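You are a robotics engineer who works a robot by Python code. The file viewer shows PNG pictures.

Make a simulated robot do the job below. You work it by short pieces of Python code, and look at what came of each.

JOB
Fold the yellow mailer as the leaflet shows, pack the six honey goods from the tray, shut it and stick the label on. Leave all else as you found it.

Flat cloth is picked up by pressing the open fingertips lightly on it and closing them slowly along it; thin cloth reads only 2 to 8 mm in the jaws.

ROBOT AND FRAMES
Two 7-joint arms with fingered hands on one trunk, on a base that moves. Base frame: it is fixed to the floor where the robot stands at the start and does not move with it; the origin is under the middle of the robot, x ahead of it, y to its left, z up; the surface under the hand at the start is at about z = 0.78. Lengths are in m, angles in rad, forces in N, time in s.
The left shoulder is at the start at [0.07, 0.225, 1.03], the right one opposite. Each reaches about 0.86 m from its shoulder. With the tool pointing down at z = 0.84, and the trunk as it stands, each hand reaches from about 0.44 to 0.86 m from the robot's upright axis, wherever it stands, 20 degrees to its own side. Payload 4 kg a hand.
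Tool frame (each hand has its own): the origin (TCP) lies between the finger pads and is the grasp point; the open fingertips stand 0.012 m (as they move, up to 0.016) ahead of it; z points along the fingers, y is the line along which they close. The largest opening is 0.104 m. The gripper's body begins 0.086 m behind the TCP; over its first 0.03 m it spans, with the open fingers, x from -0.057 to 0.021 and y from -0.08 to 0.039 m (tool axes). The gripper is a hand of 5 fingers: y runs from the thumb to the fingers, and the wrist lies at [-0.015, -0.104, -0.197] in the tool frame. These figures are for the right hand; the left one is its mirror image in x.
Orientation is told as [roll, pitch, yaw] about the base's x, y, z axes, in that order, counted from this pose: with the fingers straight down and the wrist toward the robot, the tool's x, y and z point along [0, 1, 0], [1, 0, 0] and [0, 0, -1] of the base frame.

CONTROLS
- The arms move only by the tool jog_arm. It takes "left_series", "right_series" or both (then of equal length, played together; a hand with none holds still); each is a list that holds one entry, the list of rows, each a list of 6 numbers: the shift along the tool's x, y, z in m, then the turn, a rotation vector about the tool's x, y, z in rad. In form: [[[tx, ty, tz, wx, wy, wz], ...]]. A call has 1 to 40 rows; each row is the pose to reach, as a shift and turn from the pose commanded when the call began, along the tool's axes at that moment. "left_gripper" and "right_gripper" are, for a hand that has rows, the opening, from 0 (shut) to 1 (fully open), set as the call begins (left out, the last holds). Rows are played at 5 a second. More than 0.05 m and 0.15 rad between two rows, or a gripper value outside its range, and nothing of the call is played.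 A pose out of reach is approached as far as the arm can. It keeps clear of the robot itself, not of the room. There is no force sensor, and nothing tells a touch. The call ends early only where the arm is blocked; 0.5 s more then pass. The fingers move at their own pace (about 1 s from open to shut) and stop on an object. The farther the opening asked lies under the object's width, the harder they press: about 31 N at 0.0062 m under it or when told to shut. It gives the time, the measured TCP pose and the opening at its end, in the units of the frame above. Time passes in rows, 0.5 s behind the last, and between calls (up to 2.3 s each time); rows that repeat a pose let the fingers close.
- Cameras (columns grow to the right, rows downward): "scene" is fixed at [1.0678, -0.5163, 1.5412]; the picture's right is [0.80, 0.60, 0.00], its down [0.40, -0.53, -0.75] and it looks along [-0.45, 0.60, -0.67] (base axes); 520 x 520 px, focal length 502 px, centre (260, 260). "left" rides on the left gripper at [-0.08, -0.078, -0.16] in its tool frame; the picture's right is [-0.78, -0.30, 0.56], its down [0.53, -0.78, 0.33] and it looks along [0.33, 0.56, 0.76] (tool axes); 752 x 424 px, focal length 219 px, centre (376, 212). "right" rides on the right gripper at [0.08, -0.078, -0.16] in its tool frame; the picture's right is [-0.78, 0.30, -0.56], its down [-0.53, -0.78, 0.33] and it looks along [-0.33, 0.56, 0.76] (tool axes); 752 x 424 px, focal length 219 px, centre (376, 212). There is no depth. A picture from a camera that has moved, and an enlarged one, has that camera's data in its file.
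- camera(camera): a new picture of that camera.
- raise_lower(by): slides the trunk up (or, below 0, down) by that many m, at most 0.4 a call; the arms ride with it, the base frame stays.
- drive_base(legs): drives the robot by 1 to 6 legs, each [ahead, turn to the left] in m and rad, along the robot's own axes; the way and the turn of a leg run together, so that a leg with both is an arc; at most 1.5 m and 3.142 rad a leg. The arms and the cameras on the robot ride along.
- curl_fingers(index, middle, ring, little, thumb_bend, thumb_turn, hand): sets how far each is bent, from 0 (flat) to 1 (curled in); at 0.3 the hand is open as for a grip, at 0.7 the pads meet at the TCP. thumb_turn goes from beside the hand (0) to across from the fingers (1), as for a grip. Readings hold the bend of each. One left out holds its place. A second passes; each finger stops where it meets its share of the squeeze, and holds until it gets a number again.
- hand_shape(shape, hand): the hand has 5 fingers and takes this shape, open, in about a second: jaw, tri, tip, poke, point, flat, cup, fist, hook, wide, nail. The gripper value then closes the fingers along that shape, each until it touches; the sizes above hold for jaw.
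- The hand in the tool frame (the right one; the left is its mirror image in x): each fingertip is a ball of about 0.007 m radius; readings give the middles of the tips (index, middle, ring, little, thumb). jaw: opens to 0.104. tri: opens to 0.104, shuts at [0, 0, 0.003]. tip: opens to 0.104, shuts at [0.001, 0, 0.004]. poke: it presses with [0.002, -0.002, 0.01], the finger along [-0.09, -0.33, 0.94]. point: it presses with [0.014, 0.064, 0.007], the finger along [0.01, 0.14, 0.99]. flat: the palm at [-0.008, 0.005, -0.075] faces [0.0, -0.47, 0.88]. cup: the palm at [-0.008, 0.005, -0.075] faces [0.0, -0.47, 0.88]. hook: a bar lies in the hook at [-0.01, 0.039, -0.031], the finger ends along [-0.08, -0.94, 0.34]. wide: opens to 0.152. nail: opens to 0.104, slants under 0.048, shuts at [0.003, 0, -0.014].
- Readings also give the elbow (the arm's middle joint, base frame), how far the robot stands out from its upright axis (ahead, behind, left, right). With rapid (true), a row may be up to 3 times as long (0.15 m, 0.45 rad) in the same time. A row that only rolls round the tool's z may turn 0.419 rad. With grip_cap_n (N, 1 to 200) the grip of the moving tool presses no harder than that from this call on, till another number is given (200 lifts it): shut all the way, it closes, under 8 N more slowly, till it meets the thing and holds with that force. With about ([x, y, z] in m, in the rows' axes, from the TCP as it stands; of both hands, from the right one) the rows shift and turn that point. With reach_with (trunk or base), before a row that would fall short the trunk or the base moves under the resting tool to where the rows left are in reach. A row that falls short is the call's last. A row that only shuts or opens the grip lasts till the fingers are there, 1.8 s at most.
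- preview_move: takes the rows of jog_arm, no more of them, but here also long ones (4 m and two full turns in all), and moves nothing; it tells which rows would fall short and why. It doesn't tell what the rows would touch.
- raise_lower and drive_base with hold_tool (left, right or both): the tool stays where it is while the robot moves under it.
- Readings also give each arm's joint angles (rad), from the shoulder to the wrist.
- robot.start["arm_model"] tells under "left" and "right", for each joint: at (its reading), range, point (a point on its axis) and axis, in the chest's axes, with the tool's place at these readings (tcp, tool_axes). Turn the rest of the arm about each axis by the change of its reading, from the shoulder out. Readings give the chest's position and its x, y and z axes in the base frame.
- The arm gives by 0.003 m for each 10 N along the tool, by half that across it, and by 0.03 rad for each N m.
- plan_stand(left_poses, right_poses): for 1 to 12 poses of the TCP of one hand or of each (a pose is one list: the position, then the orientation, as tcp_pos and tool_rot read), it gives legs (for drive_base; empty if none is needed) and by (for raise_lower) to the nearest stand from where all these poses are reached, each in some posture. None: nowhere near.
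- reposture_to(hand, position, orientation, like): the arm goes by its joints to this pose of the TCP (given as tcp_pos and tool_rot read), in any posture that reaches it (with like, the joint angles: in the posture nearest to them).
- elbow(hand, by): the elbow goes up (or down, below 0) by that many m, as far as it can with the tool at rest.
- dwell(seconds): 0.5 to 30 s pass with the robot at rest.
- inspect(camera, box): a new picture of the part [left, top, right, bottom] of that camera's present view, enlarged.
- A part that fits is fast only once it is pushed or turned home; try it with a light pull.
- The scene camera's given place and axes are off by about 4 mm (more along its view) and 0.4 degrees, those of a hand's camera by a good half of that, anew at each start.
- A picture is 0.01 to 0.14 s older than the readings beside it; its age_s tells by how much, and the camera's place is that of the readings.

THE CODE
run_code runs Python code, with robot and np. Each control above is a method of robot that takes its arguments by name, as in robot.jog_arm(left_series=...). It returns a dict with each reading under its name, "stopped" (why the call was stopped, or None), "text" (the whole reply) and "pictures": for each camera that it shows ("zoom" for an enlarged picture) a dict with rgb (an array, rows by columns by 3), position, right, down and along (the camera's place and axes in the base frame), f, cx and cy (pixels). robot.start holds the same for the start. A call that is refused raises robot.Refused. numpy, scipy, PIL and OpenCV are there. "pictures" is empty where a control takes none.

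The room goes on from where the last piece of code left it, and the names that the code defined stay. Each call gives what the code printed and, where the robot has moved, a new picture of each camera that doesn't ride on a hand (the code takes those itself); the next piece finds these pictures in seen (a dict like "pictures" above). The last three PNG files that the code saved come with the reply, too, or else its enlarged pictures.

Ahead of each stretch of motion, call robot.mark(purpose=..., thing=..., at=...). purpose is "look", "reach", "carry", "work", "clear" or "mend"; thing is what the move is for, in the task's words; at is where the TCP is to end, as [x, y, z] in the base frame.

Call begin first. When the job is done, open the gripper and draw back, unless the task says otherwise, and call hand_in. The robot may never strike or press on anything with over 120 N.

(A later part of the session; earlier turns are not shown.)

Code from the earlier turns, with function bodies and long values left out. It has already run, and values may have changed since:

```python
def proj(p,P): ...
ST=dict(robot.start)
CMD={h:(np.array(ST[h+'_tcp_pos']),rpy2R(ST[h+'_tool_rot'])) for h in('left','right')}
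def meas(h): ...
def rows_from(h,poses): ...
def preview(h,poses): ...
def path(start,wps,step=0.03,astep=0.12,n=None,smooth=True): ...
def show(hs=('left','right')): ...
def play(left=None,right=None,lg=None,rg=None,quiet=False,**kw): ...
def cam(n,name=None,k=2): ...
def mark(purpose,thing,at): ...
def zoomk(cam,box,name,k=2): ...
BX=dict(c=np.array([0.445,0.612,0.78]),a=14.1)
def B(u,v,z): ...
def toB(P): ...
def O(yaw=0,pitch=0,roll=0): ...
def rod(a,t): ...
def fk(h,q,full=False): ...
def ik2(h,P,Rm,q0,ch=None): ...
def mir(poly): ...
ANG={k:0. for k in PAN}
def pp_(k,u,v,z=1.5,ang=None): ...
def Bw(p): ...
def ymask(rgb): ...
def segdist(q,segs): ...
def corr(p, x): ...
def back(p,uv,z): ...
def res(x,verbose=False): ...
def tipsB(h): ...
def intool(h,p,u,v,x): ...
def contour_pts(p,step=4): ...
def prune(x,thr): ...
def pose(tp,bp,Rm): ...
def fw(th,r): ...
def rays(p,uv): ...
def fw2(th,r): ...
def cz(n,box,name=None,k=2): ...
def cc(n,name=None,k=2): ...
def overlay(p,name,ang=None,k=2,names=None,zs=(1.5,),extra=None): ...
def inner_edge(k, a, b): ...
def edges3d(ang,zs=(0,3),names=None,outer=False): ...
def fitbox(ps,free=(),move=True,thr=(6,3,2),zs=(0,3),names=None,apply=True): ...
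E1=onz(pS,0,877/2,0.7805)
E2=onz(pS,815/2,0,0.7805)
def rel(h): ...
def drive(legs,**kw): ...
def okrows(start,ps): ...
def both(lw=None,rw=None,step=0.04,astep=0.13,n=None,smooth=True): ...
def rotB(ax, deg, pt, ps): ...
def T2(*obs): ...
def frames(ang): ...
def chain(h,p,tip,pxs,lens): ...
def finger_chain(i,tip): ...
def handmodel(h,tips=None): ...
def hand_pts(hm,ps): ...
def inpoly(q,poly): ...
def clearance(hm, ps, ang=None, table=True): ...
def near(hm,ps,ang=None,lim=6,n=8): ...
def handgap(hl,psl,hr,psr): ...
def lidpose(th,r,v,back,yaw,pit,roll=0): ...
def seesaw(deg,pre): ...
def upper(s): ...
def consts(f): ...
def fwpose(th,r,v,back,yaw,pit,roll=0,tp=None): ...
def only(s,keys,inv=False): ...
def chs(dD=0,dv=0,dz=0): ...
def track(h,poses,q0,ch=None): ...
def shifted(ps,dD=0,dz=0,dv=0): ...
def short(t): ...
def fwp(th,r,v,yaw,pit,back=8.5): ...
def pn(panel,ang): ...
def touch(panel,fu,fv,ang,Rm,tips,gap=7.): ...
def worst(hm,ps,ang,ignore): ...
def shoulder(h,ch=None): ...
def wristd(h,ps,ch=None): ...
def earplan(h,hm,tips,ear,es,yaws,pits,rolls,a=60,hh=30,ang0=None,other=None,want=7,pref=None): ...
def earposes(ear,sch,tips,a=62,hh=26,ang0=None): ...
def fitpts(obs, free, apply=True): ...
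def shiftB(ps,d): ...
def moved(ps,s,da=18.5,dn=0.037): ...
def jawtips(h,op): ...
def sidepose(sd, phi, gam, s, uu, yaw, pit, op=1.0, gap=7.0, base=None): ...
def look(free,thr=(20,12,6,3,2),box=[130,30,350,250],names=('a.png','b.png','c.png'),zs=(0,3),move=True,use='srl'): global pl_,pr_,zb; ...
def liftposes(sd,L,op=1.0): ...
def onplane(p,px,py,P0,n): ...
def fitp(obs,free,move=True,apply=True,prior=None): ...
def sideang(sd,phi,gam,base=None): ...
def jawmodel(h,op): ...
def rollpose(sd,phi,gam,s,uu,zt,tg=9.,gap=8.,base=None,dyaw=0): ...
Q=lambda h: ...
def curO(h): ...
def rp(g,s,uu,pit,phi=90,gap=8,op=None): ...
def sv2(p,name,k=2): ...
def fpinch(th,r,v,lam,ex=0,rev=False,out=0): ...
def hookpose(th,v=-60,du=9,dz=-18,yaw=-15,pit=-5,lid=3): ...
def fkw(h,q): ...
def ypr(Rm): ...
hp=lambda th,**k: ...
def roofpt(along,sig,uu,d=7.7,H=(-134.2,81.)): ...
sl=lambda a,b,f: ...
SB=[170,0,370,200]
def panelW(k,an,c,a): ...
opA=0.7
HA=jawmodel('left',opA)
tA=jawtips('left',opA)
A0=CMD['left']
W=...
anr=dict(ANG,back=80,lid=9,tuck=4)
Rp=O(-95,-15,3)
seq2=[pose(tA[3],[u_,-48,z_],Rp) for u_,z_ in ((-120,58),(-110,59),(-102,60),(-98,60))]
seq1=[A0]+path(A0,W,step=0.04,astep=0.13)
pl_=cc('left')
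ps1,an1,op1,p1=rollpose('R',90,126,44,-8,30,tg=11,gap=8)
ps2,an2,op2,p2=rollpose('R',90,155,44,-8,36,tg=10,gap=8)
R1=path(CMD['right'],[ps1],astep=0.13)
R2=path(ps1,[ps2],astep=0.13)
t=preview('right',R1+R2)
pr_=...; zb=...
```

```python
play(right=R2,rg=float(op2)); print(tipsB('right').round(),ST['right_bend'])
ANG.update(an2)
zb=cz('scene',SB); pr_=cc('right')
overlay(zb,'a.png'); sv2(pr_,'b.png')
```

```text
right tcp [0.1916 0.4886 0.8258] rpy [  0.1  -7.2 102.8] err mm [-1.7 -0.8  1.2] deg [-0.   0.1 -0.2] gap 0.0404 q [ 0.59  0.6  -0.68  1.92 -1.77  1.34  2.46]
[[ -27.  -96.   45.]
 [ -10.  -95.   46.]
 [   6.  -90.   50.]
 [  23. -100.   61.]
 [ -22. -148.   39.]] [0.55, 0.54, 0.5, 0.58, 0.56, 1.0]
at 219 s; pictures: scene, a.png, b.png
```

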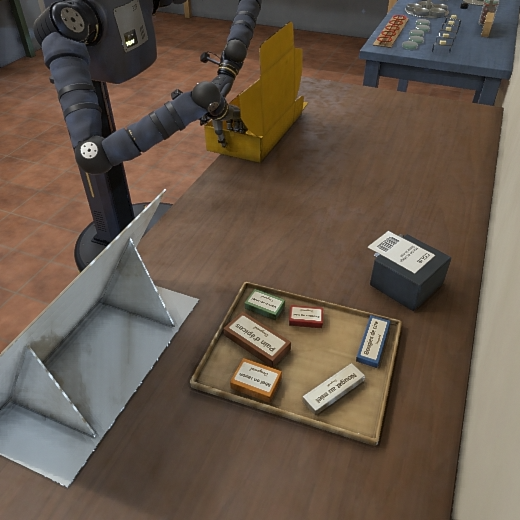

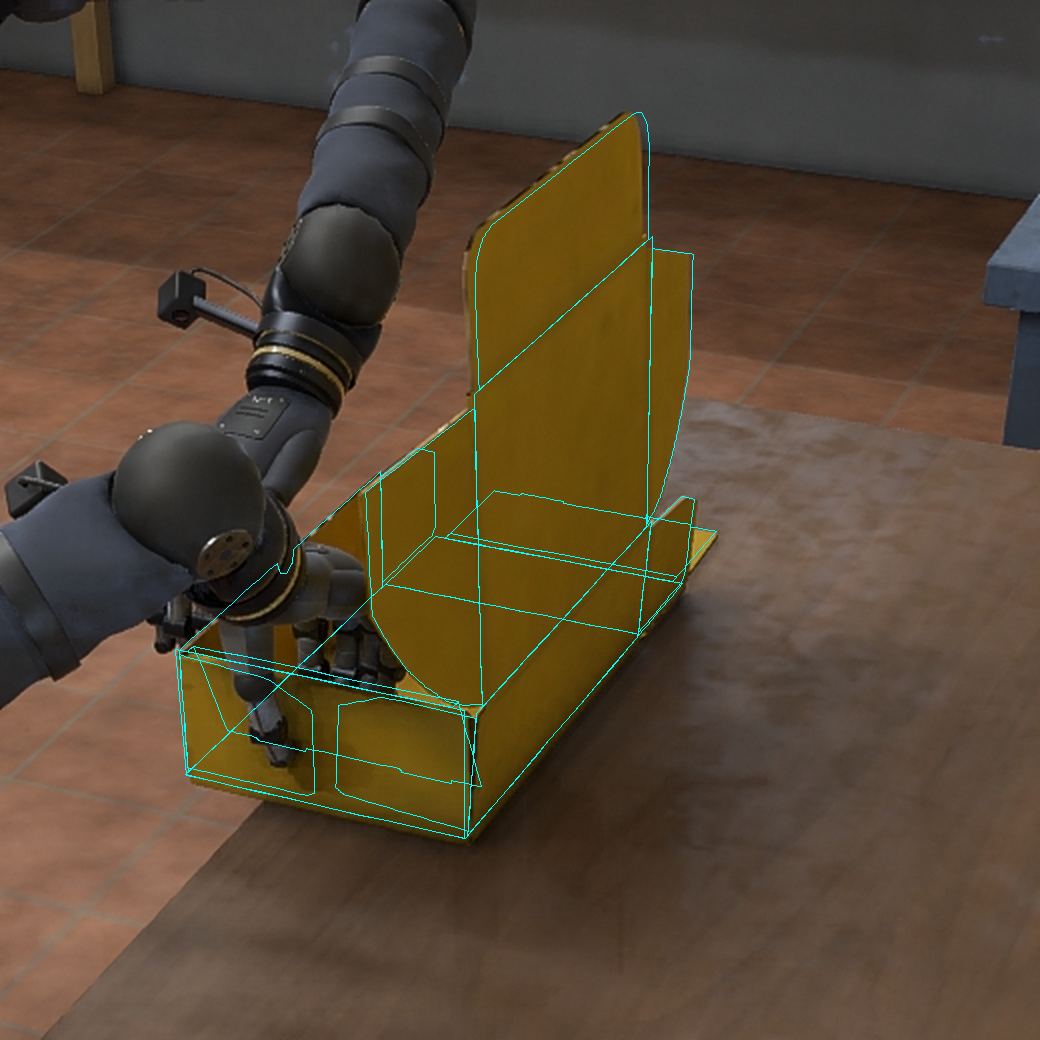

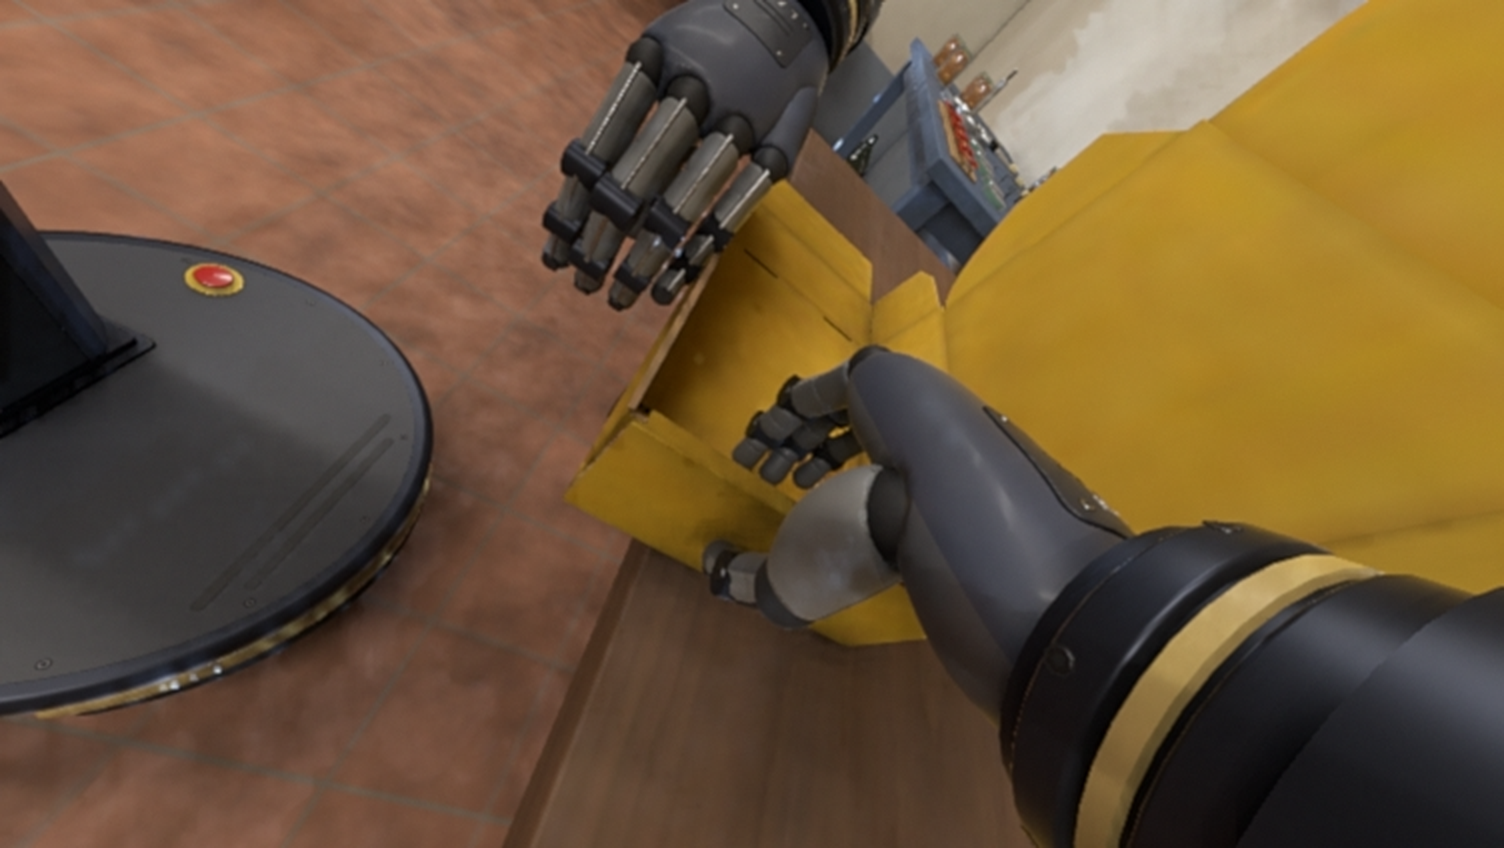

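```python
ps3=pose([0,0,3],[-20,-131,33],O(90,0))
R3=path(CMD['right'],[ps3],n=3)+[ps3]*3
print(near(jawmodel('right',0.1),ps3,sideang('R',90,180),lim=10),short(preview('right',R3)))
play(right=R3,rg=0.0); print(tipsB('right').round(),ST['right_bend']); print(ST['text'][:200])
ANG.update(sideang('R',90,180))
```

```text
indexD-inR:-1o middleD-inR:-1o ringD-inR:0o thumbD-outR:1o littleD-inR:2o indexD-earFR:3i middleD-earFR:3i thumbD-earFR:4o every row is in reach
right tcp [0.1935 0.4806 0.8184] rpy [ -0.4   0.2 103.1] err mm [-0.8 -0.2  2.2] deg [-0.1 -0.4  0.1] gap 0.0246 q [ 0.65  0.59 -0.74  1.92 -1.85  1.42  2.52]
[[ -27. -112.   34.]
 [ -10. -111.   35.]
 [   6. -109.   38.]
 [  22. -114.   50.]
 [ -21. -146.   38.]] [0.62, 0.61, 0.59, 0.65, 0.61, 1.0]
t: 220.4
left_tcp_pos: [0.0545, 0.5744, 0.8093]
left_tool_rot: [0.048, -0.264, -1.426]
left_finger_gap: 0.0712
left_shape: jaw
left_bend: [0.42, 0.42, 0.42, 0.42, 0.43, 0.99]
left_fingertips: [[-0.005
at 220 s; pictures: scene
```

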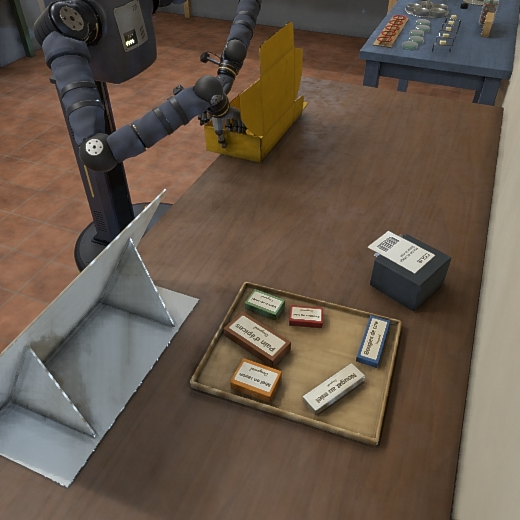

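```python
zb=cz('scene',SB); pr_=cc('right'); pl_=cc('left')
overlay(zb,'a.png'); sv2(pr_,'b.png'); sv2(pl_,'c.png')
print(ST['text'][-1200:])
```

```text
t: 220.4
left_tcp_pos: [0.0545, 0.5744, 0.8093]
left_tool_rot: [0.048, -0.264, -1.426]
left_finger_gap: 0.0712
left_shape: jaw
left_bend: [0.42, 0.42, 0.42, 0.42, 0.43, 0.99]
left_fingertips: [[-0.0058, 0.0429, 0.003], [0.0111, 0.0448, 0.004], [0.0272, 0.0447, 0.0009], [0.0426, 0.0445, -0.0128], [-0.0003, -0.044, 0.0025]]
left_joint angles: [1.471, 0.913, -2.047, 2.22, 1.74, -0.333, -0.75]
left_elbow: [-0.0944, 0.9759, 1.097]
right_tcp_pos: [0.1935, 0.4806, 0.8184]
right_tool_rot: [-0.007, 0.004, 1.799]
right_finger_gap: 0.0246
right_shape: jaw
right_bend: [0.62, 0.61, 0.59, 0.65, 0.61, 1.0]
right_fingertips: [[0.0057, 0.0191, 0.0036], [-0.0109, 0.0199, 0.0029], [-0.027, 0.0223, 0.0], [-0.0431, 0.0168, -0.0119], [0.0004, -0.0146, 0.0007]]
right_joint angles: [0.649, 0.592, -0.744, 1.925, -1.852, 1.419, 2.522]
right_elbow: [0.0949, 0.1258, 0.9143]
right joints allow a turn about the tool's z of: [0.873, -5.76]
trunk travel left (down, up): [-0.626, 0.314]
robot x, y, heading: [-0.2474, 0.4442, 0.257]
stands out: [0.503, 0.27, 0.549, 0.475]
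chest position: [-0.2506, 0.4455, 1.1308]
chest axes: [[0.9681, 0.2506, 0.0003], [-0.2506, 0.9681, -0.0002], [-0.0004, 0.0002, 1.0]]
at 220 s; pictures: a.png, b.png, c.png
```

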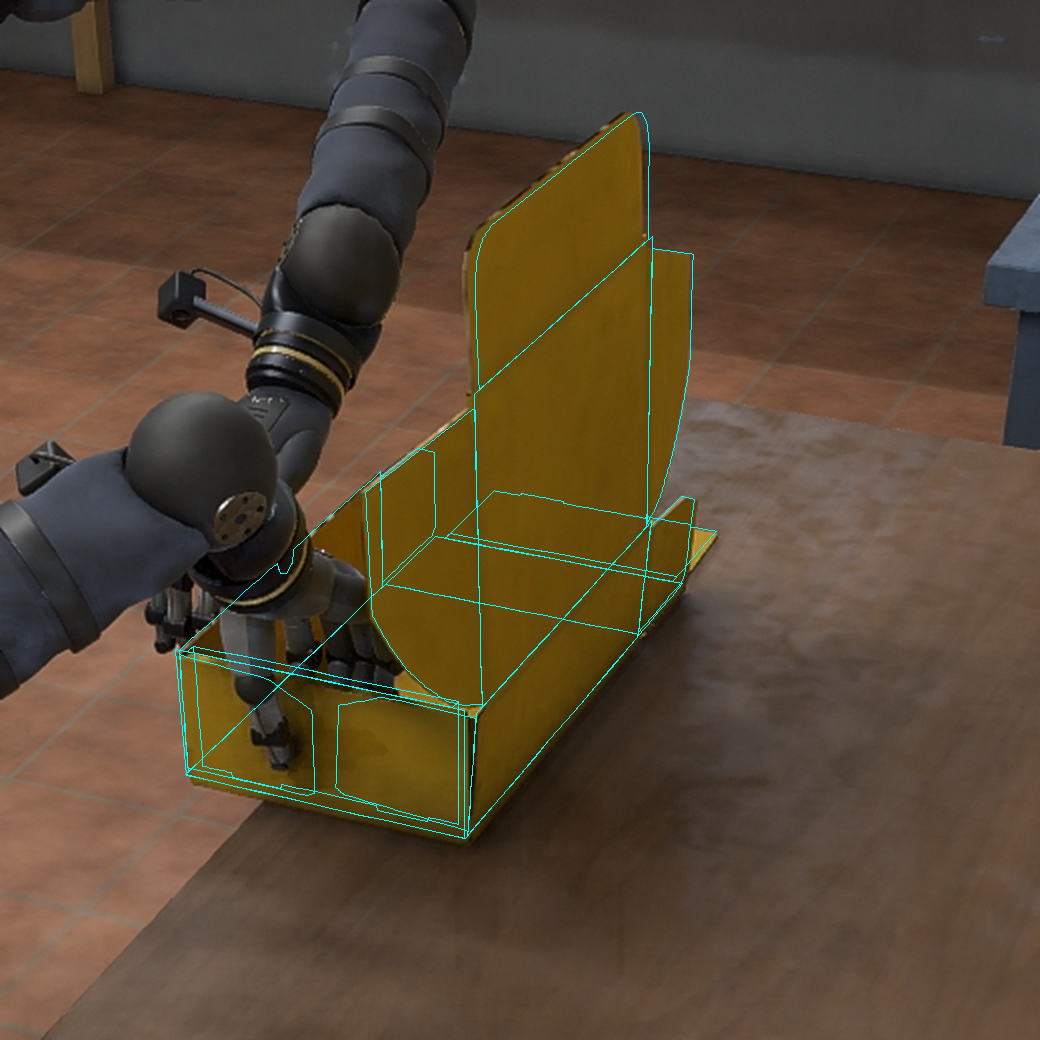

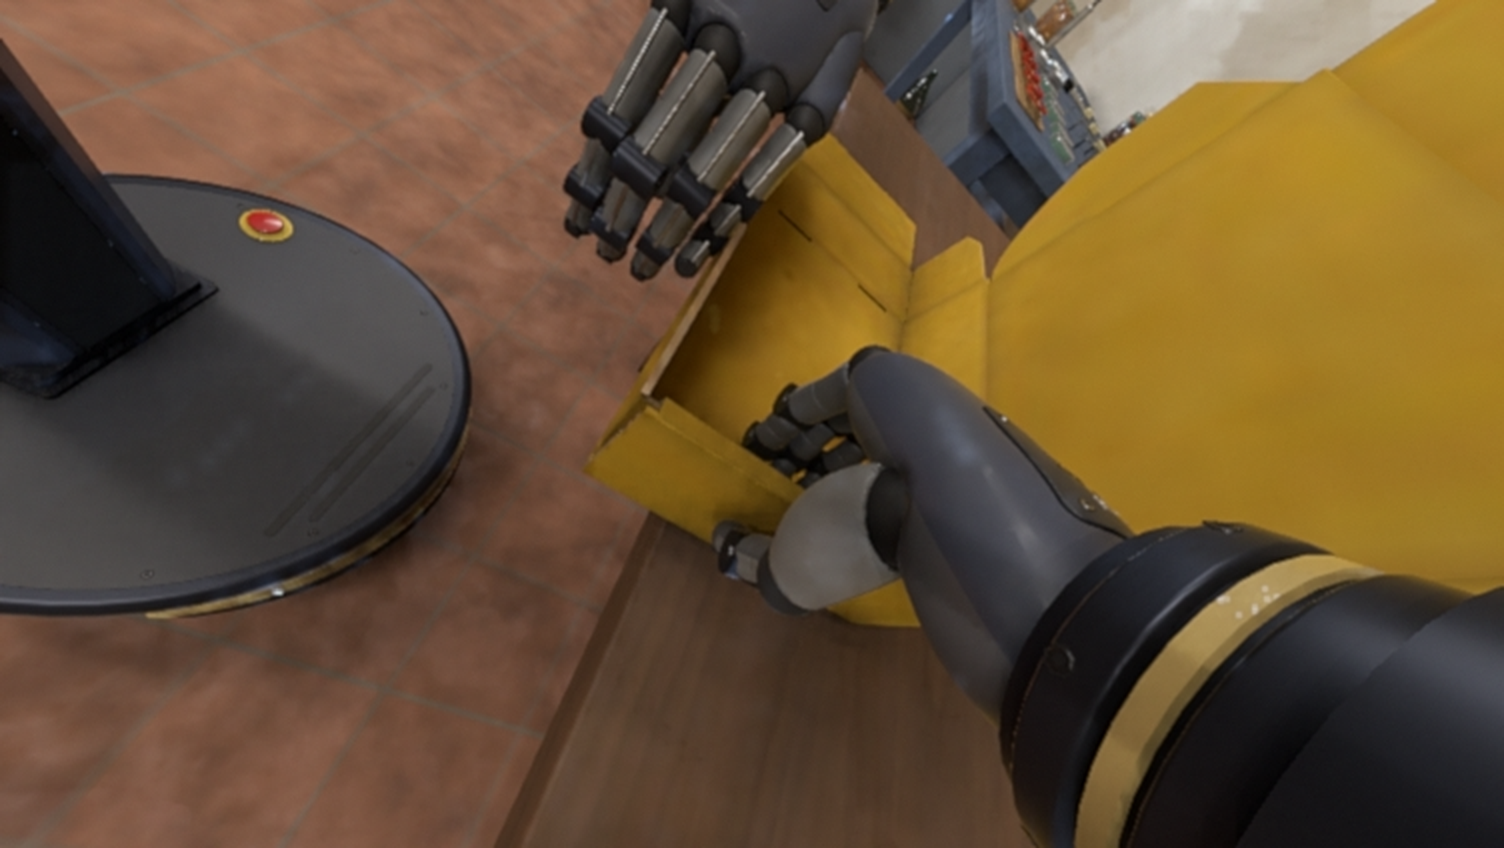

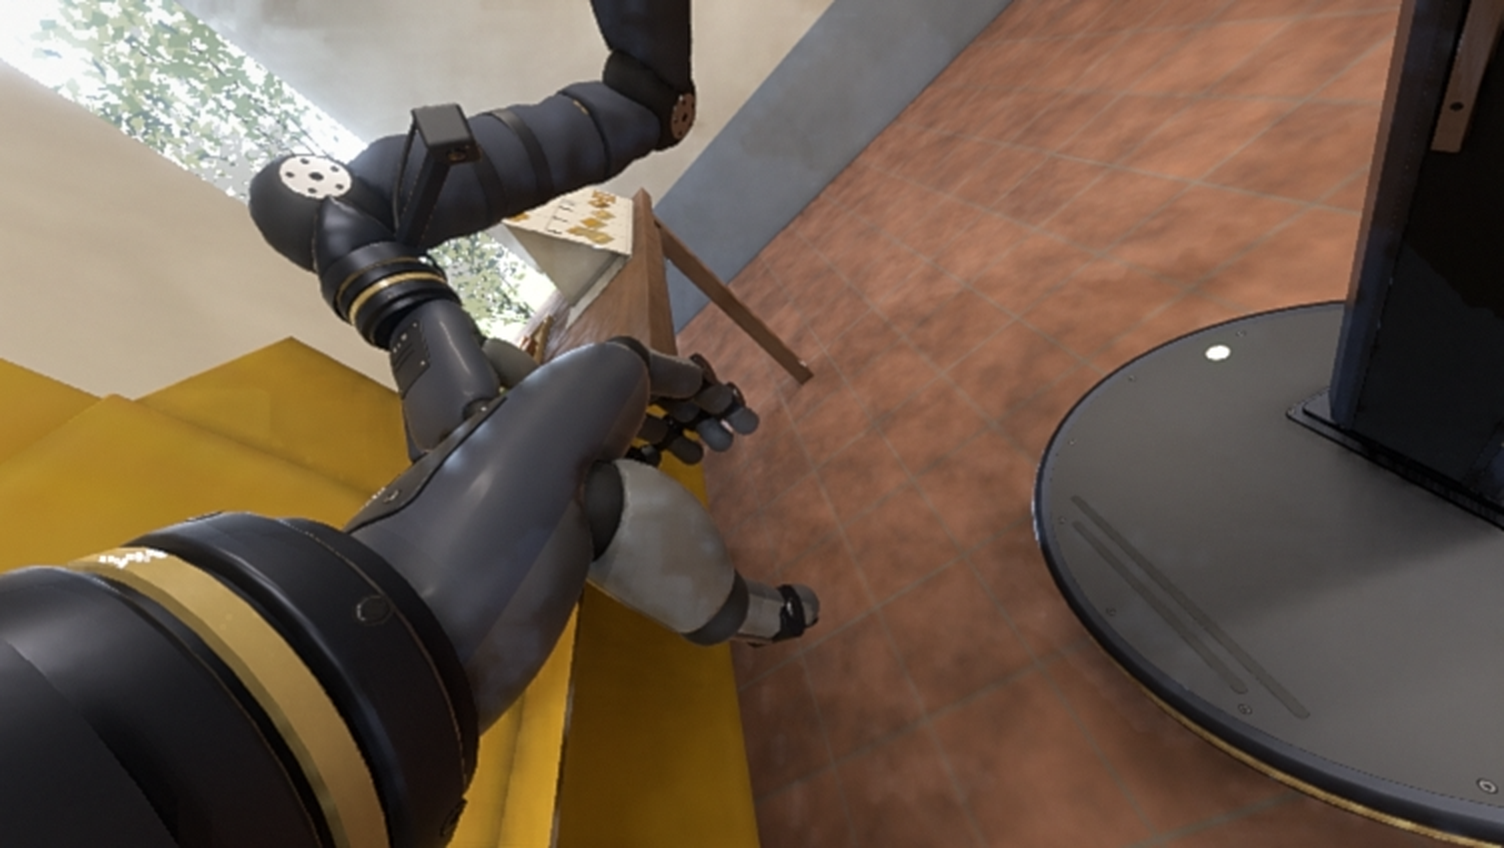

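```python
def earstick(ear,psi,aref,Rm,zt,hm,tips,wall,gap=0.):
    su=-1 if ear[3]=='F' else 1; sv=-1 if ear[4]=='R' else 1
    an=dict(ANG); an[ear]=psi; an['front' if su<0 else 'back']=wall
    Rr_,t_=frames(an)[ear]
    ps=pose(tips[:4].mean(0),pp_(ear,su*(87.8+zt),sv*(130.8+aref),-40,an),Rm)
    n=pn(ear,an)
    for it in range(6):
        g=min(v[0] for k,v in clearance(hm,ps,an,table=False).items() if k[1]==ear)
        ps=shiftB(ps,-n*(g-gap))
    return ps,an
ANG.update(front=88,back=87,lid=6,tuck=1)
HB=handmodel('right')
sch=[(0,58,(-85,-10,3),88,12),(0,58,(-85,-10,3),88,0),(25,58,(-85,-8,3),90,0),(50,56,(-85,-6,3),90,0),(75,52,(-85,-5,0),89,0),(100,54,(-88,-5,0),87,0),(120,66,(-92,-5,0),85,0),(140,76,(-96,-5,-3),84,0),(160,72,(-100,-5,-5),83,0)]
EF=[]
for psi,a,o,w,g in sch:
    ps,an=earstick('earFL',psi,a,O(*o),36,HA,tA,w,g); EF.append(ps)
    Rr_,t_=frames(an)['earFL']; tp=toB(ps[0]+tA@ps[1].T/1000)
    print(psi,toB(ps[0]).round(),'a',(((tp-t_)@Rr_)[:4,1]-130.8).round(),near(HA,ps,an,lim=12,n=5),round(wristd('left',ps)),handgap(HA,ps,HB,CMD['right'])[0])
A0=CMD['left']
seq=path(A0,[shiftB(A0,[-14,40,0]),shiftB(EF[0],[-4,-50,0]),EF[0]],step=0.045)+path(EF[0],EF[1:],step=0.025)
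print([near(HA,p,lim=6,n=2) for p in seq[:7]])
print(len(seq),okrows(A0,seq),short(preview('left',seq)))
```

```text
0 [-157.  229.   25.] a [55. 56. 58. 63.]  344 277
0 [-145.  229.   25.] a [55. 56. 58. 63.] littleM-earFL:0o littleD-earFL:0o littleP-earFL:10o 353 272
25 [-113.  237.   28.] a [45. 53. 62. 72.] littleM-earFL:0o littleD-earFL:0o ringM-earFL:10o ringD-earFL:10o 374 269
50 [-83. 227.  29.] a [35. 49. 63. 76.] littleM-earFL:0o littleD-earFL:0o ringM-earFL:4o ringD-earFL:4o ringP-earFL:7o 387 250
75 [-66. 205.  32.] a [27. 44. 61. 76.] ringM-earFL:0o ringD-earFL:1o middleM-earFL:1o middleP-earFL:1o littleM-earFL:2o 397 224
100 [-53. 185.  34.] a [29. 46. 63. 78.] middleM-earFL:0o middleP-earFL:1o middleD-earFL:2o indexM-earFL:4o indexD-earFL:4o 405 202
120 [-40. 162.  37.] a [44. 59. 74. 87.] indexM-earFL:-0o indexD-earFL:-0o middleM-earFL:2o indexP-earFL:2o middleD-earFL:3o 416 178
140 [-36. 136.  39.] a [58. 70. 83. 93.] indexM-earFL:0o indexD-earFL:0o indexP-earFL:5o middleM-earFL:8o middleD-earFL:8o 429 151
160 [-50. 120.  39.] a [59. 68. 77. 84.] indexM-earFL:-0o indexD-earFL:-0o indexP-earFL:7o middleM-earFL:12o middleD-earFL:12o 426 134
['', '', '', '', '', '', 'littleM-earFL:-9i littleD-earFL:-9i']
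15 True every row is in reach
at 220 s; pictures: scene
```

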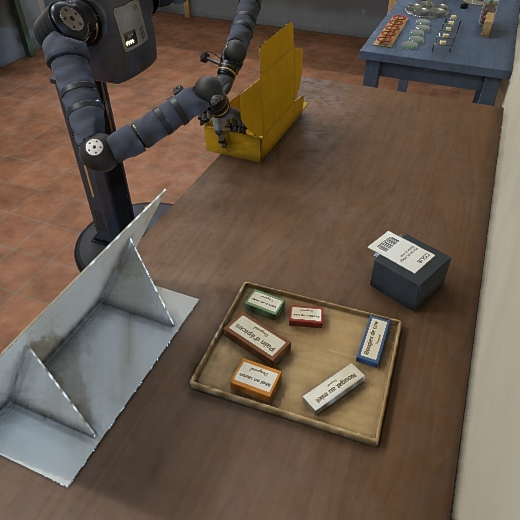

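```python
A0=CMD['left']; B0=CMD['right']
V=pose([0,0,0],[-150,165,105],O(-68,-12,0))
Lr=path(A0,[shiftB(A0,[-16,45,18]),V],step=0.04)
Rr=[shiftB(B0,[0,0,-d]) for d in (2,4,6,6)]
print([near(HA,p,lim=8,n=2) for p in Lr],[round(wristd('left',p)) for p in Lr])
t=preview('left',Lr); print(short(t))
if t.startswith('every'):
    mark('work','yellow mailer right wall tabs',Rr[-1][0])
    play(left=Lr,right=Rr); print(tipsB('right').round(),ST['right_bend'])
    pl_=cc('left'); overlay(pl_,'a.png')
    c=proj(pl_,B(0,-125,35)); print(c)
    z3=cz('left',[int(c[0]-70),int(c[1]-40),int(c[0]+70),int(c[1]+40)],'b.png',k=2)
```

```text
['', '', '', '', '', ''] [304, 290, 276, 266, 262, 263]
every row is in reach
left tcp [0.0017 0.7391 0.8837] rpy [ -0.3 -11.8 -54.9] err mm [ 0.6 -1.  -1.5] deg [-0.   0.4  0. ] gap 0.0712 q [ 1.57  1.69 -1.89  2.42  1.92 -0.65 -0.79]
right tcp [0.1923 0.4813 0.8177] rpy [ -0.5  -0.1 103.2] err mm [-2.   0.5  7.5] deg [ 0.2 -0.4  0.2] gap 0.0218 q [ 0.64  0.59 -0.74  1.92 -1.85  1.41  2.51]
[[ -26. -113.   35.]
 [ -11. -113.   36.]
 [   5. -113.   39.]
 [  21. -113.   50.]
 [ -22. -145.   37.]] [0.63, 0.63, 0.63, 0.65, 0.62, 1.0]
[359.5361 146.5373]
at 224 s; pictures: scene, a.png, b.png
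```

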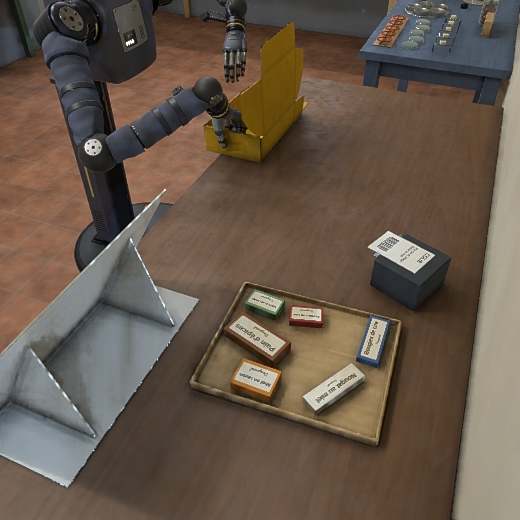

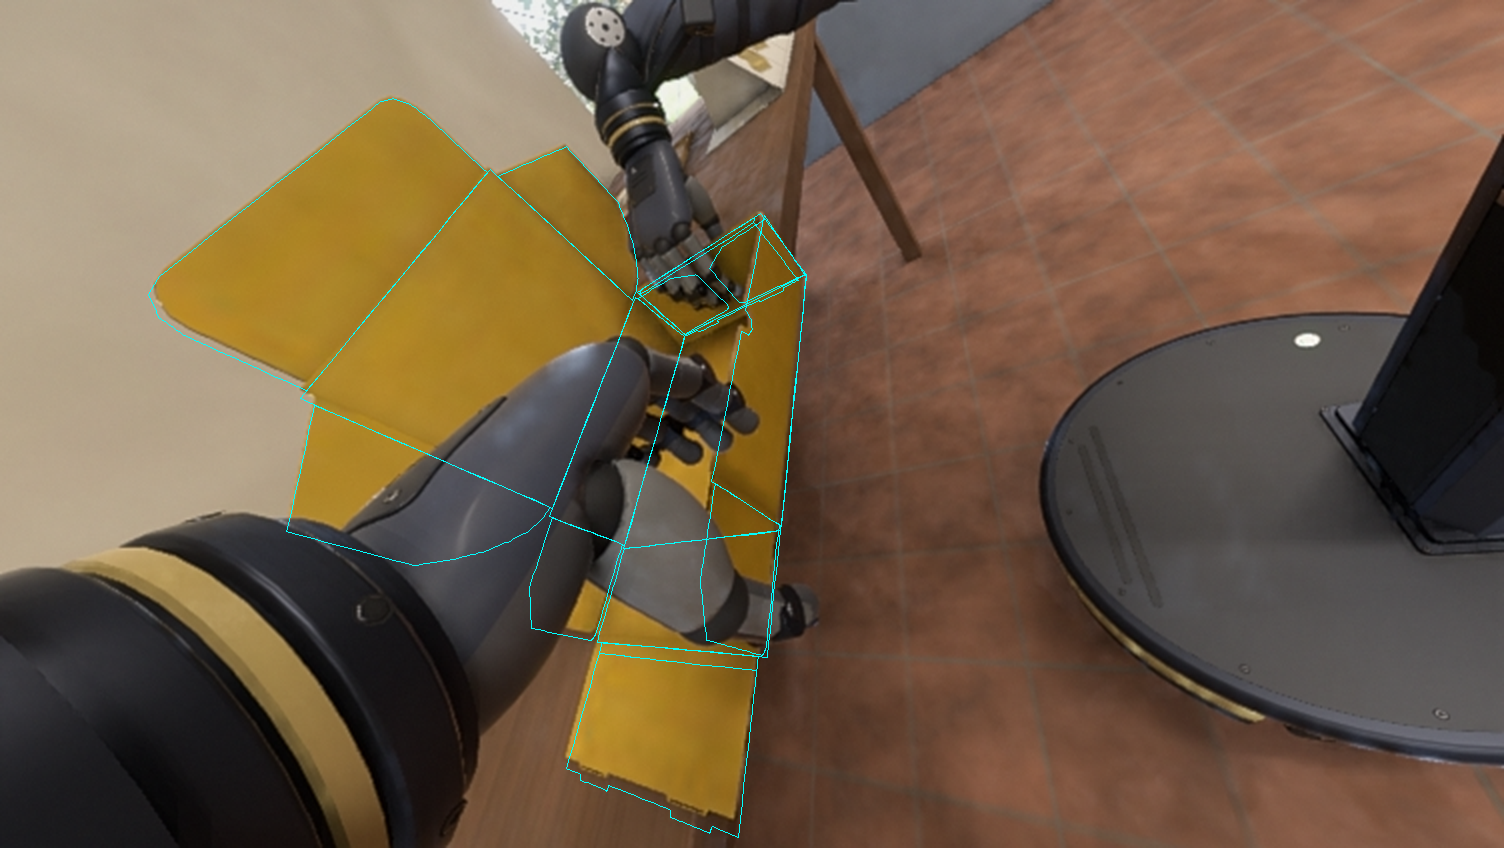

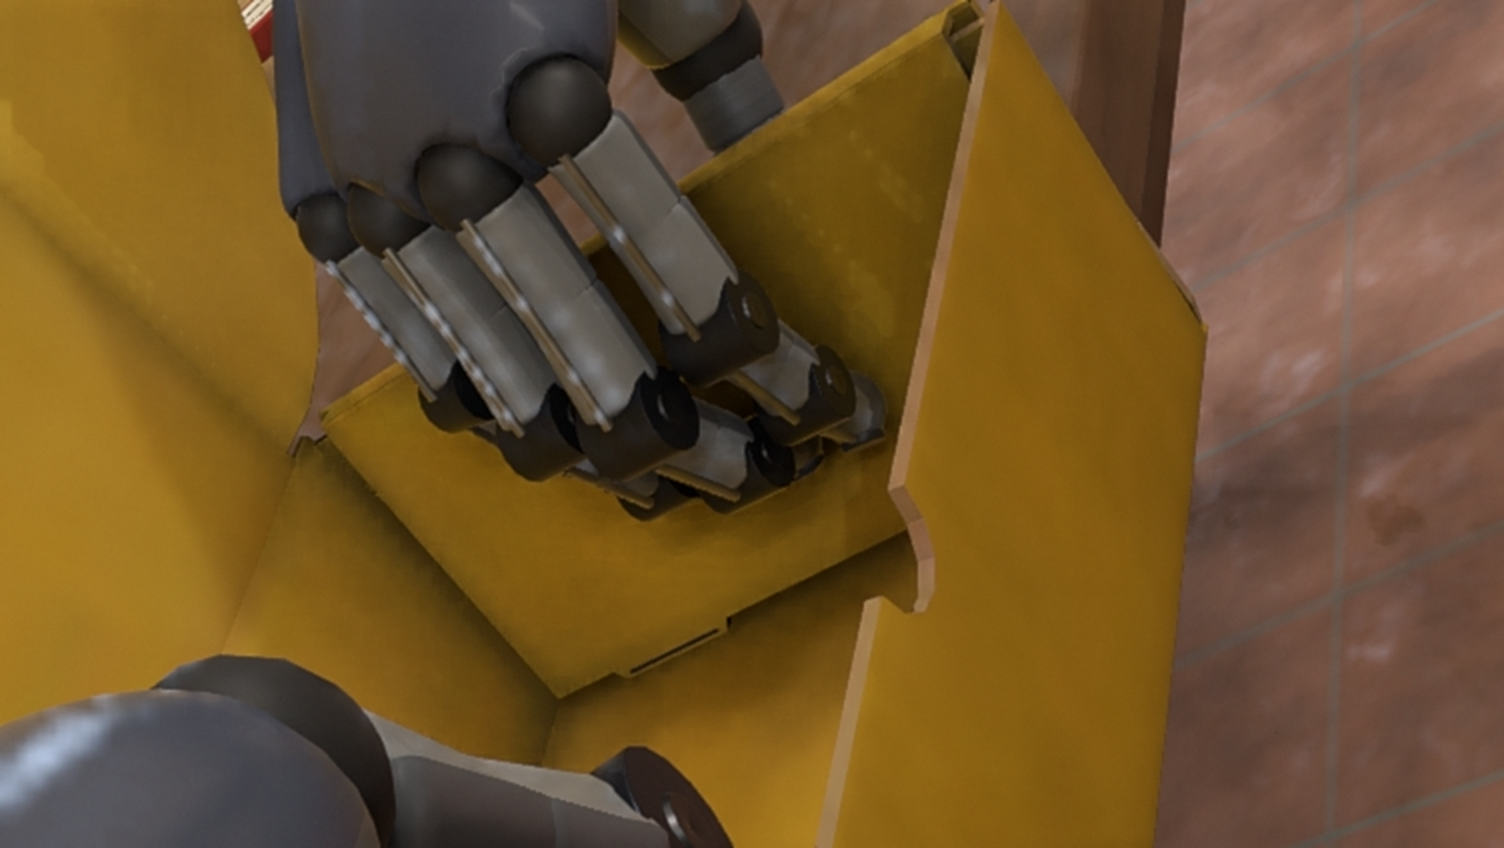

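```python
fitbox([pl_],free=['front','back','lid','outL'],thr=(8,5,3),apply=False)
def onB(p,px,py,z): 
    return toB(onplane(p,px,py,B(0,0,z),np.array([0,0,1.])))
for nm,(x,y) in dict(tabL=(626,678),tabR=(727,629),corner=(561,697),crease=(553,740)).items(): print(nm,onB(z3,x,y,3).round(1))
for nm,(x,y) in dict(topback=(322,420),topback2=(325,408),topfront=(945,38),backwalltop=(303,438),fronttop=(990,3)).items(): print(nm,onB(z3,x,y,82).round(1))
z4=cz('left',[335,152,375,175],'a.png',k=2)
# slots on the left side for reference
pr_=cc('right'); 
for uu in (-61,-30,30,61): print(proj(pr_,B(uu,127,3)).round())
z5=cz('right',[370,85,470,175],'b.png',k=2); overlay(z5,'b.png')
```

```text
fit dxy,da [ 5.52 -4.97  0.76] {'front': 87.4, 'back': 88.6, 'lid': 4.8, 'outL': 1.1} n [247] of [461] med 0.6
tabL [  65.5 -113.6    3. ]
tabR [  34.8 -113.7    3. ]
corner [  87.8 -118.1    3. ]
crease [  86.1 -104.2    3. ]
topback [  84.3 -130.9   82. ]
topback2 [  85.1 -135.1   82. ]
topfront [ -83.1 -125.5   82. ]
backwalltop [  89.6 -128.5   82. ]
fronttop [ -92.3 -127.6   82. ]
[391. 103.]
[406. 116.]
[431. 140.]
[443. 151.]
at 226 s; pictures: a.png, b.png
```

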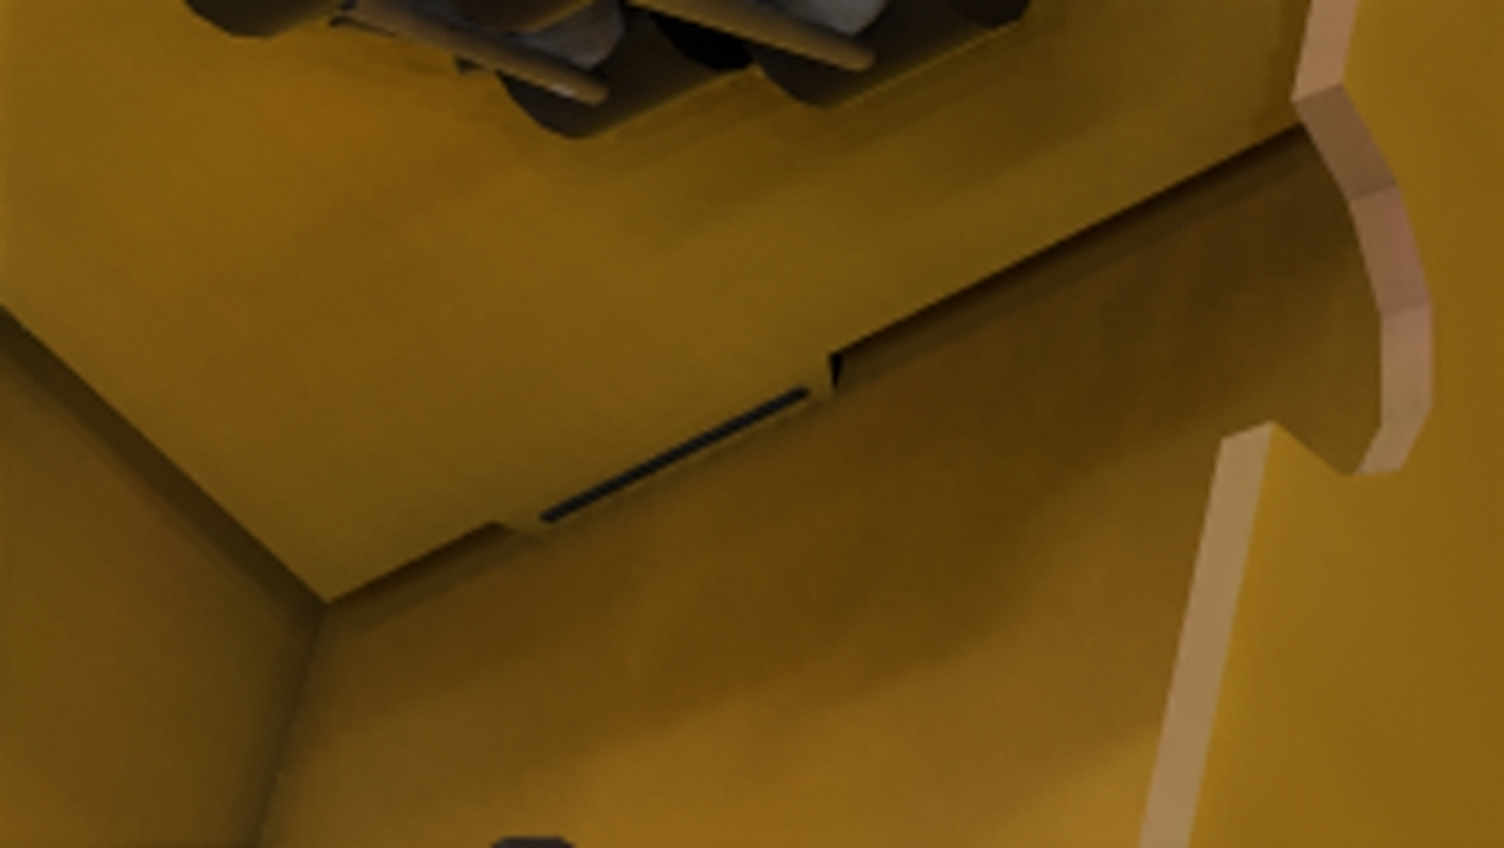

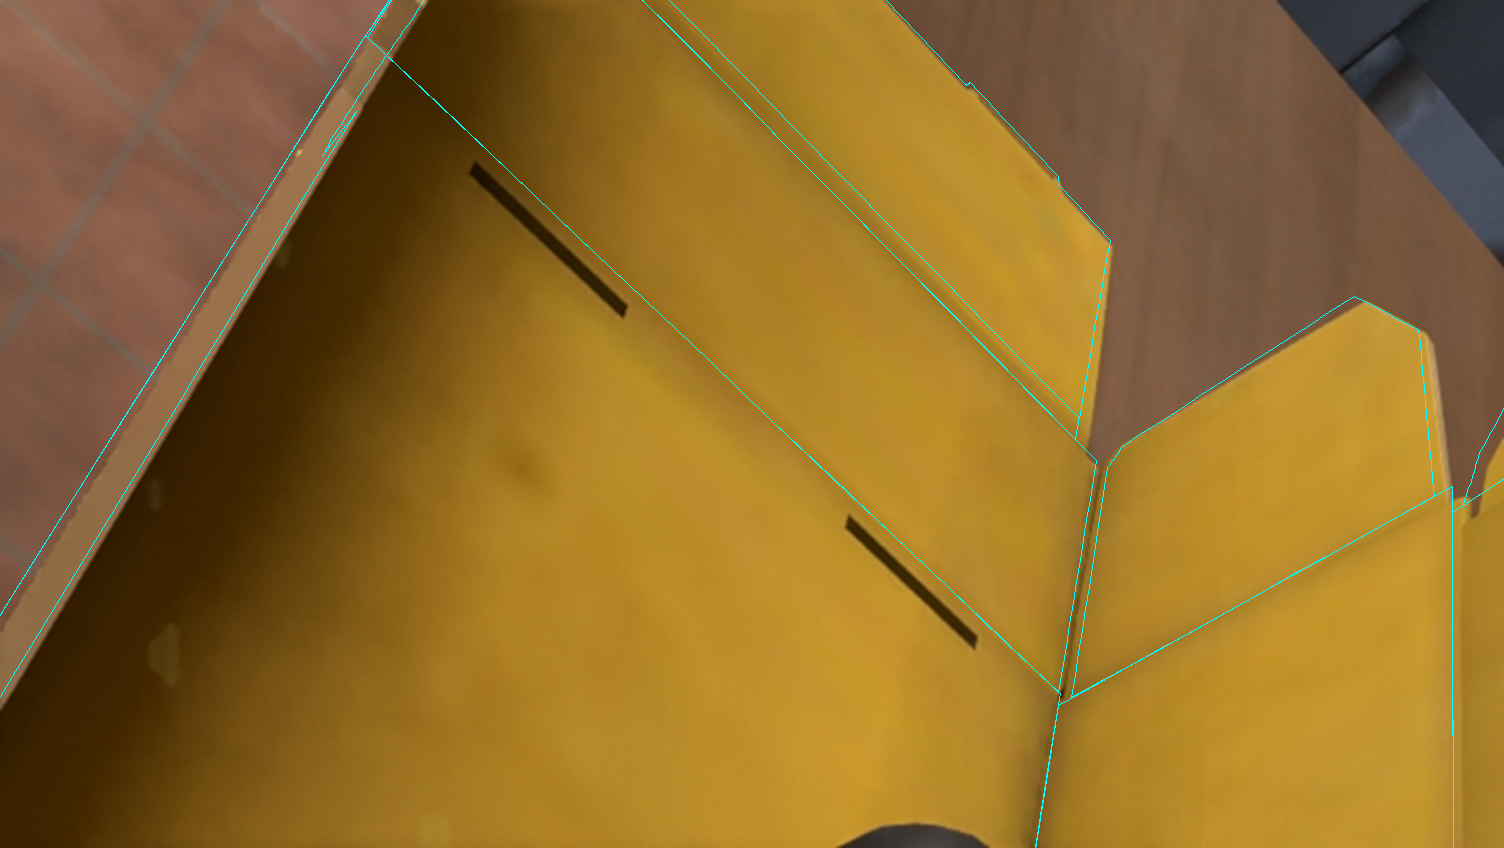

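```python
B0=CMD['right']; c=toB(meas('right')[0])
Rr=[rotB([1,0,0],a,toB(shiftB(B0,[0,0,d])[0]),shiftB(B0,[0,0,d])) for a,d in ((0,5),(3,8),(6,8),(6,8),(6,8))]
print(ypr(Rr[-1][1]))
play(right=Rr,rg=0.0); print(tipsB('right').round(),ST['right_bend'])
z3=cz('left',[289,106,429,186],'a.png',k=2); zb=cz('scene',SB); overlay(zb,'b.png')
```

```text
[90. -6.  0.]
right tcp [0.1922 0.4809 0.8176] rpy [ -0.1  -5.6 102.7] err mm [-2.1  0.1 -0.6] deg [-0.4 -0.2 -0.3] gap 0.009 q [ 0.59  0.62 -0.69  1.92 -1.78  1.35  2.45]
[[ -28. -119.   34.]
 [ -12. -120.   36.]
 [   5. -121.   40.]
 [  21. -123.   50.]
 [ -24. -139.   36.]] [0.68, 0.69, 0.7, 0.7, 0.67, 1.0]
at 227 s; pictures: scene, a.png, b.png
```

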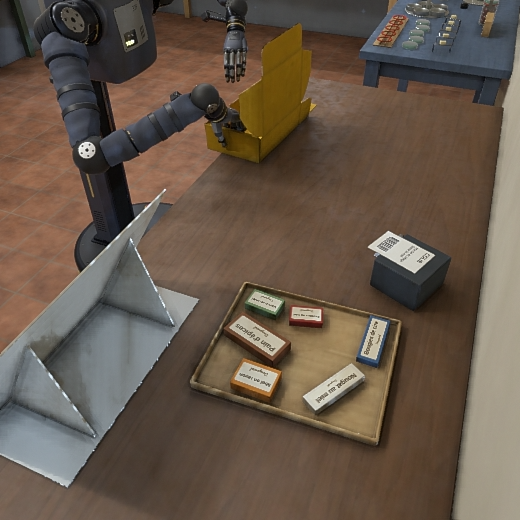

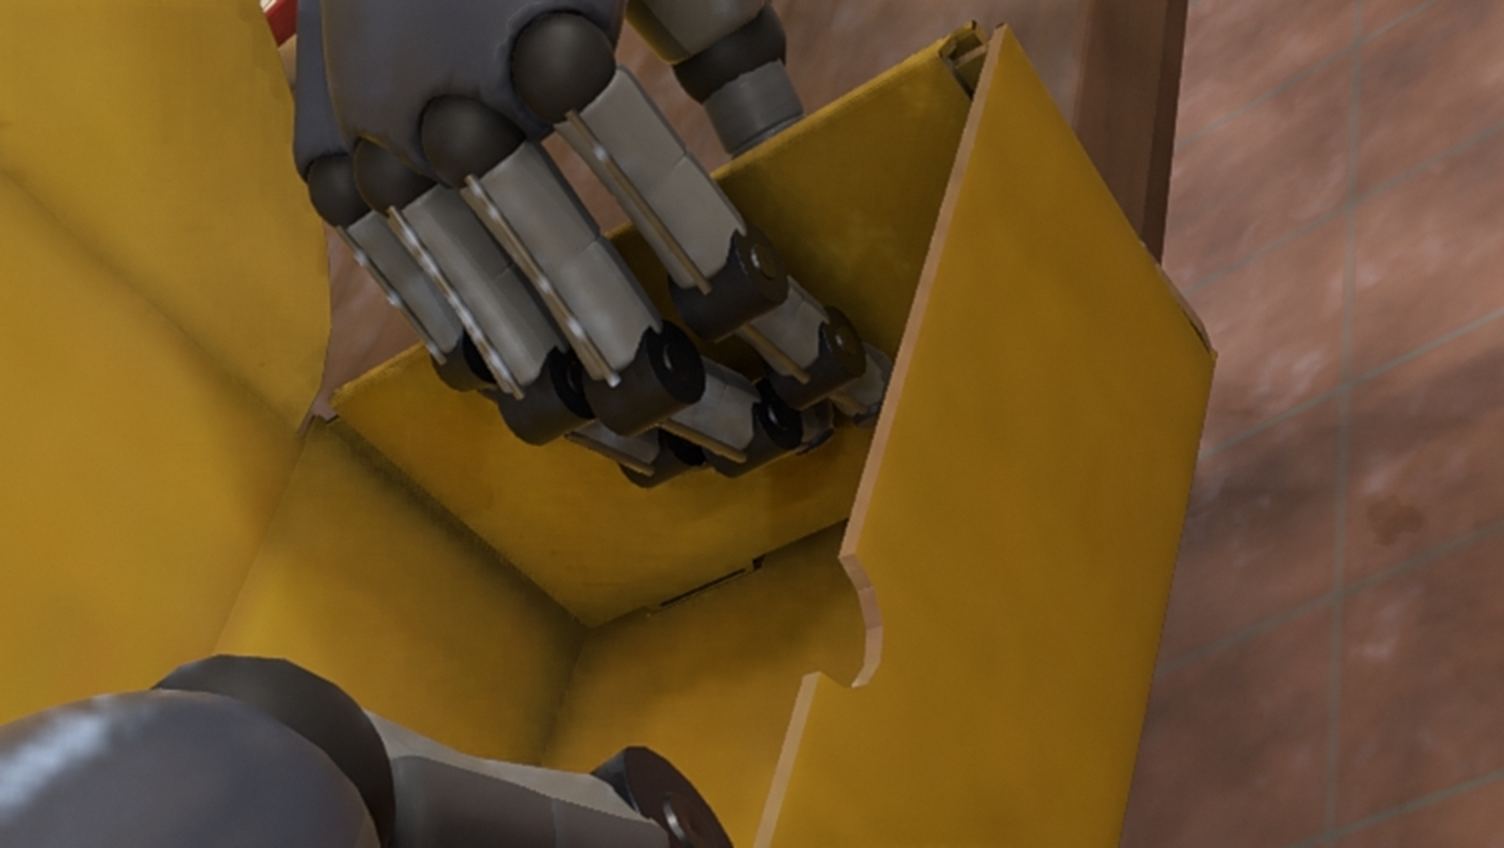

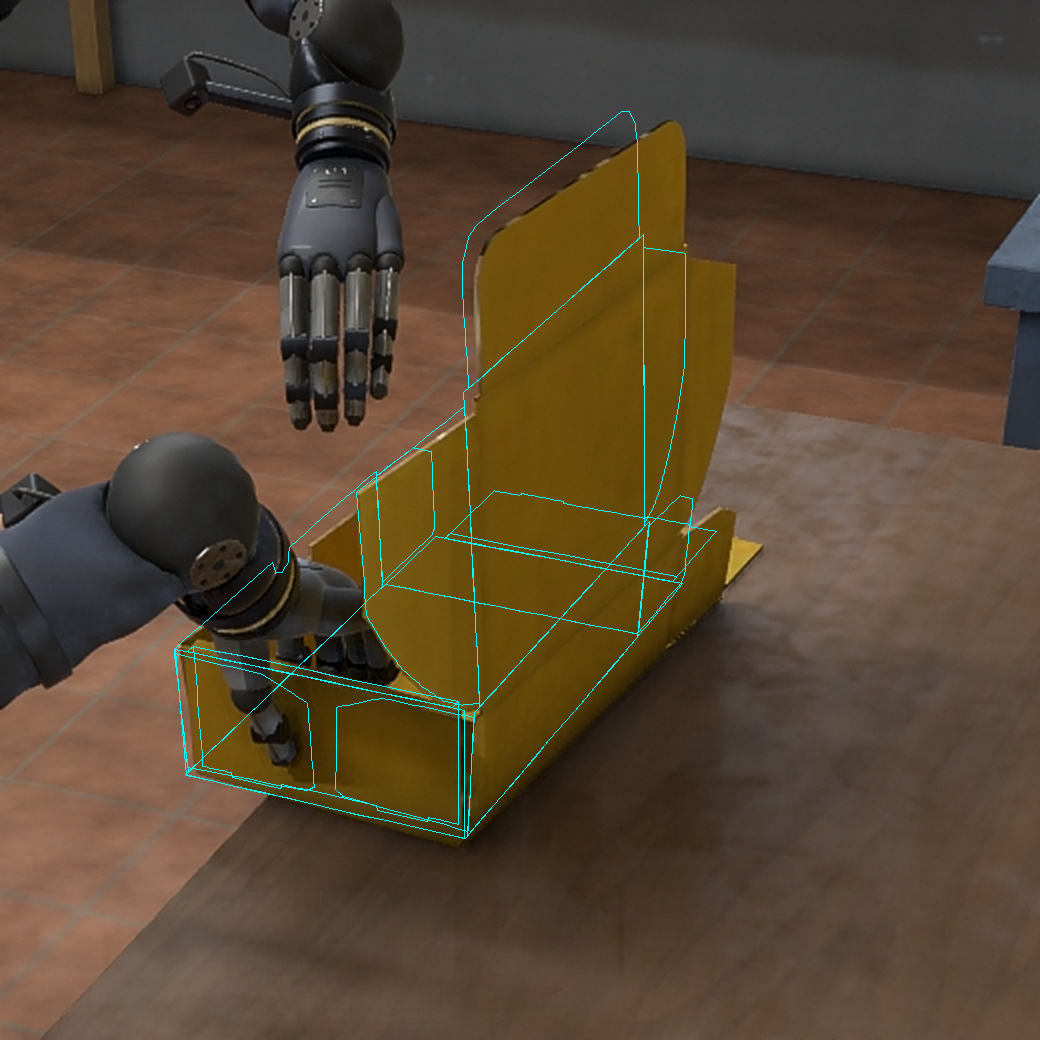

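```python
z4=cz('left',[338,148,378,171],'a.png',k=1)
B0=CMD['right']
Rr=[rotB([1,0,0],a,toB(shiftB(B0,[0,0,d])[0]),shiftB(B0,[0,0,d])) for a,d in ((-3,-2),(-7,-5),(-9,-8),(-9,-8))]
print(ypr(Rr[-1][1]))
play(right=Rr); print(tipsB('right').round(),ST['right_bend'])
z4=cz('left',[338,148,378,171],'b.png',k=1); z3=cz('left',[289,106,429,186],'c.png',k=2)
```

```text
[90.  3.  0.]
right tcp [0.1936 0.4806 0.8169] rpy [ -0.5   2.9 102.8] err mm [-0.7 -0.2  6.7] deg [ 0.2 -0.5 -0.1] gap 0.0085 q [ 0.67  0.58 -0.77  1.92 -1.89  1.44  2.56]
[[ -24. -121.   33.]
 [  -9. -121.   34.]
 [   6. -122.   38.]
 [  22. -124.   50.]
 [ -23. -140.   36.]] [0.69, 0.7, 0.7, 0.71, 0.67, 1.0]
at 228 s; pictures: scene, a.png, b.png, c.png
```

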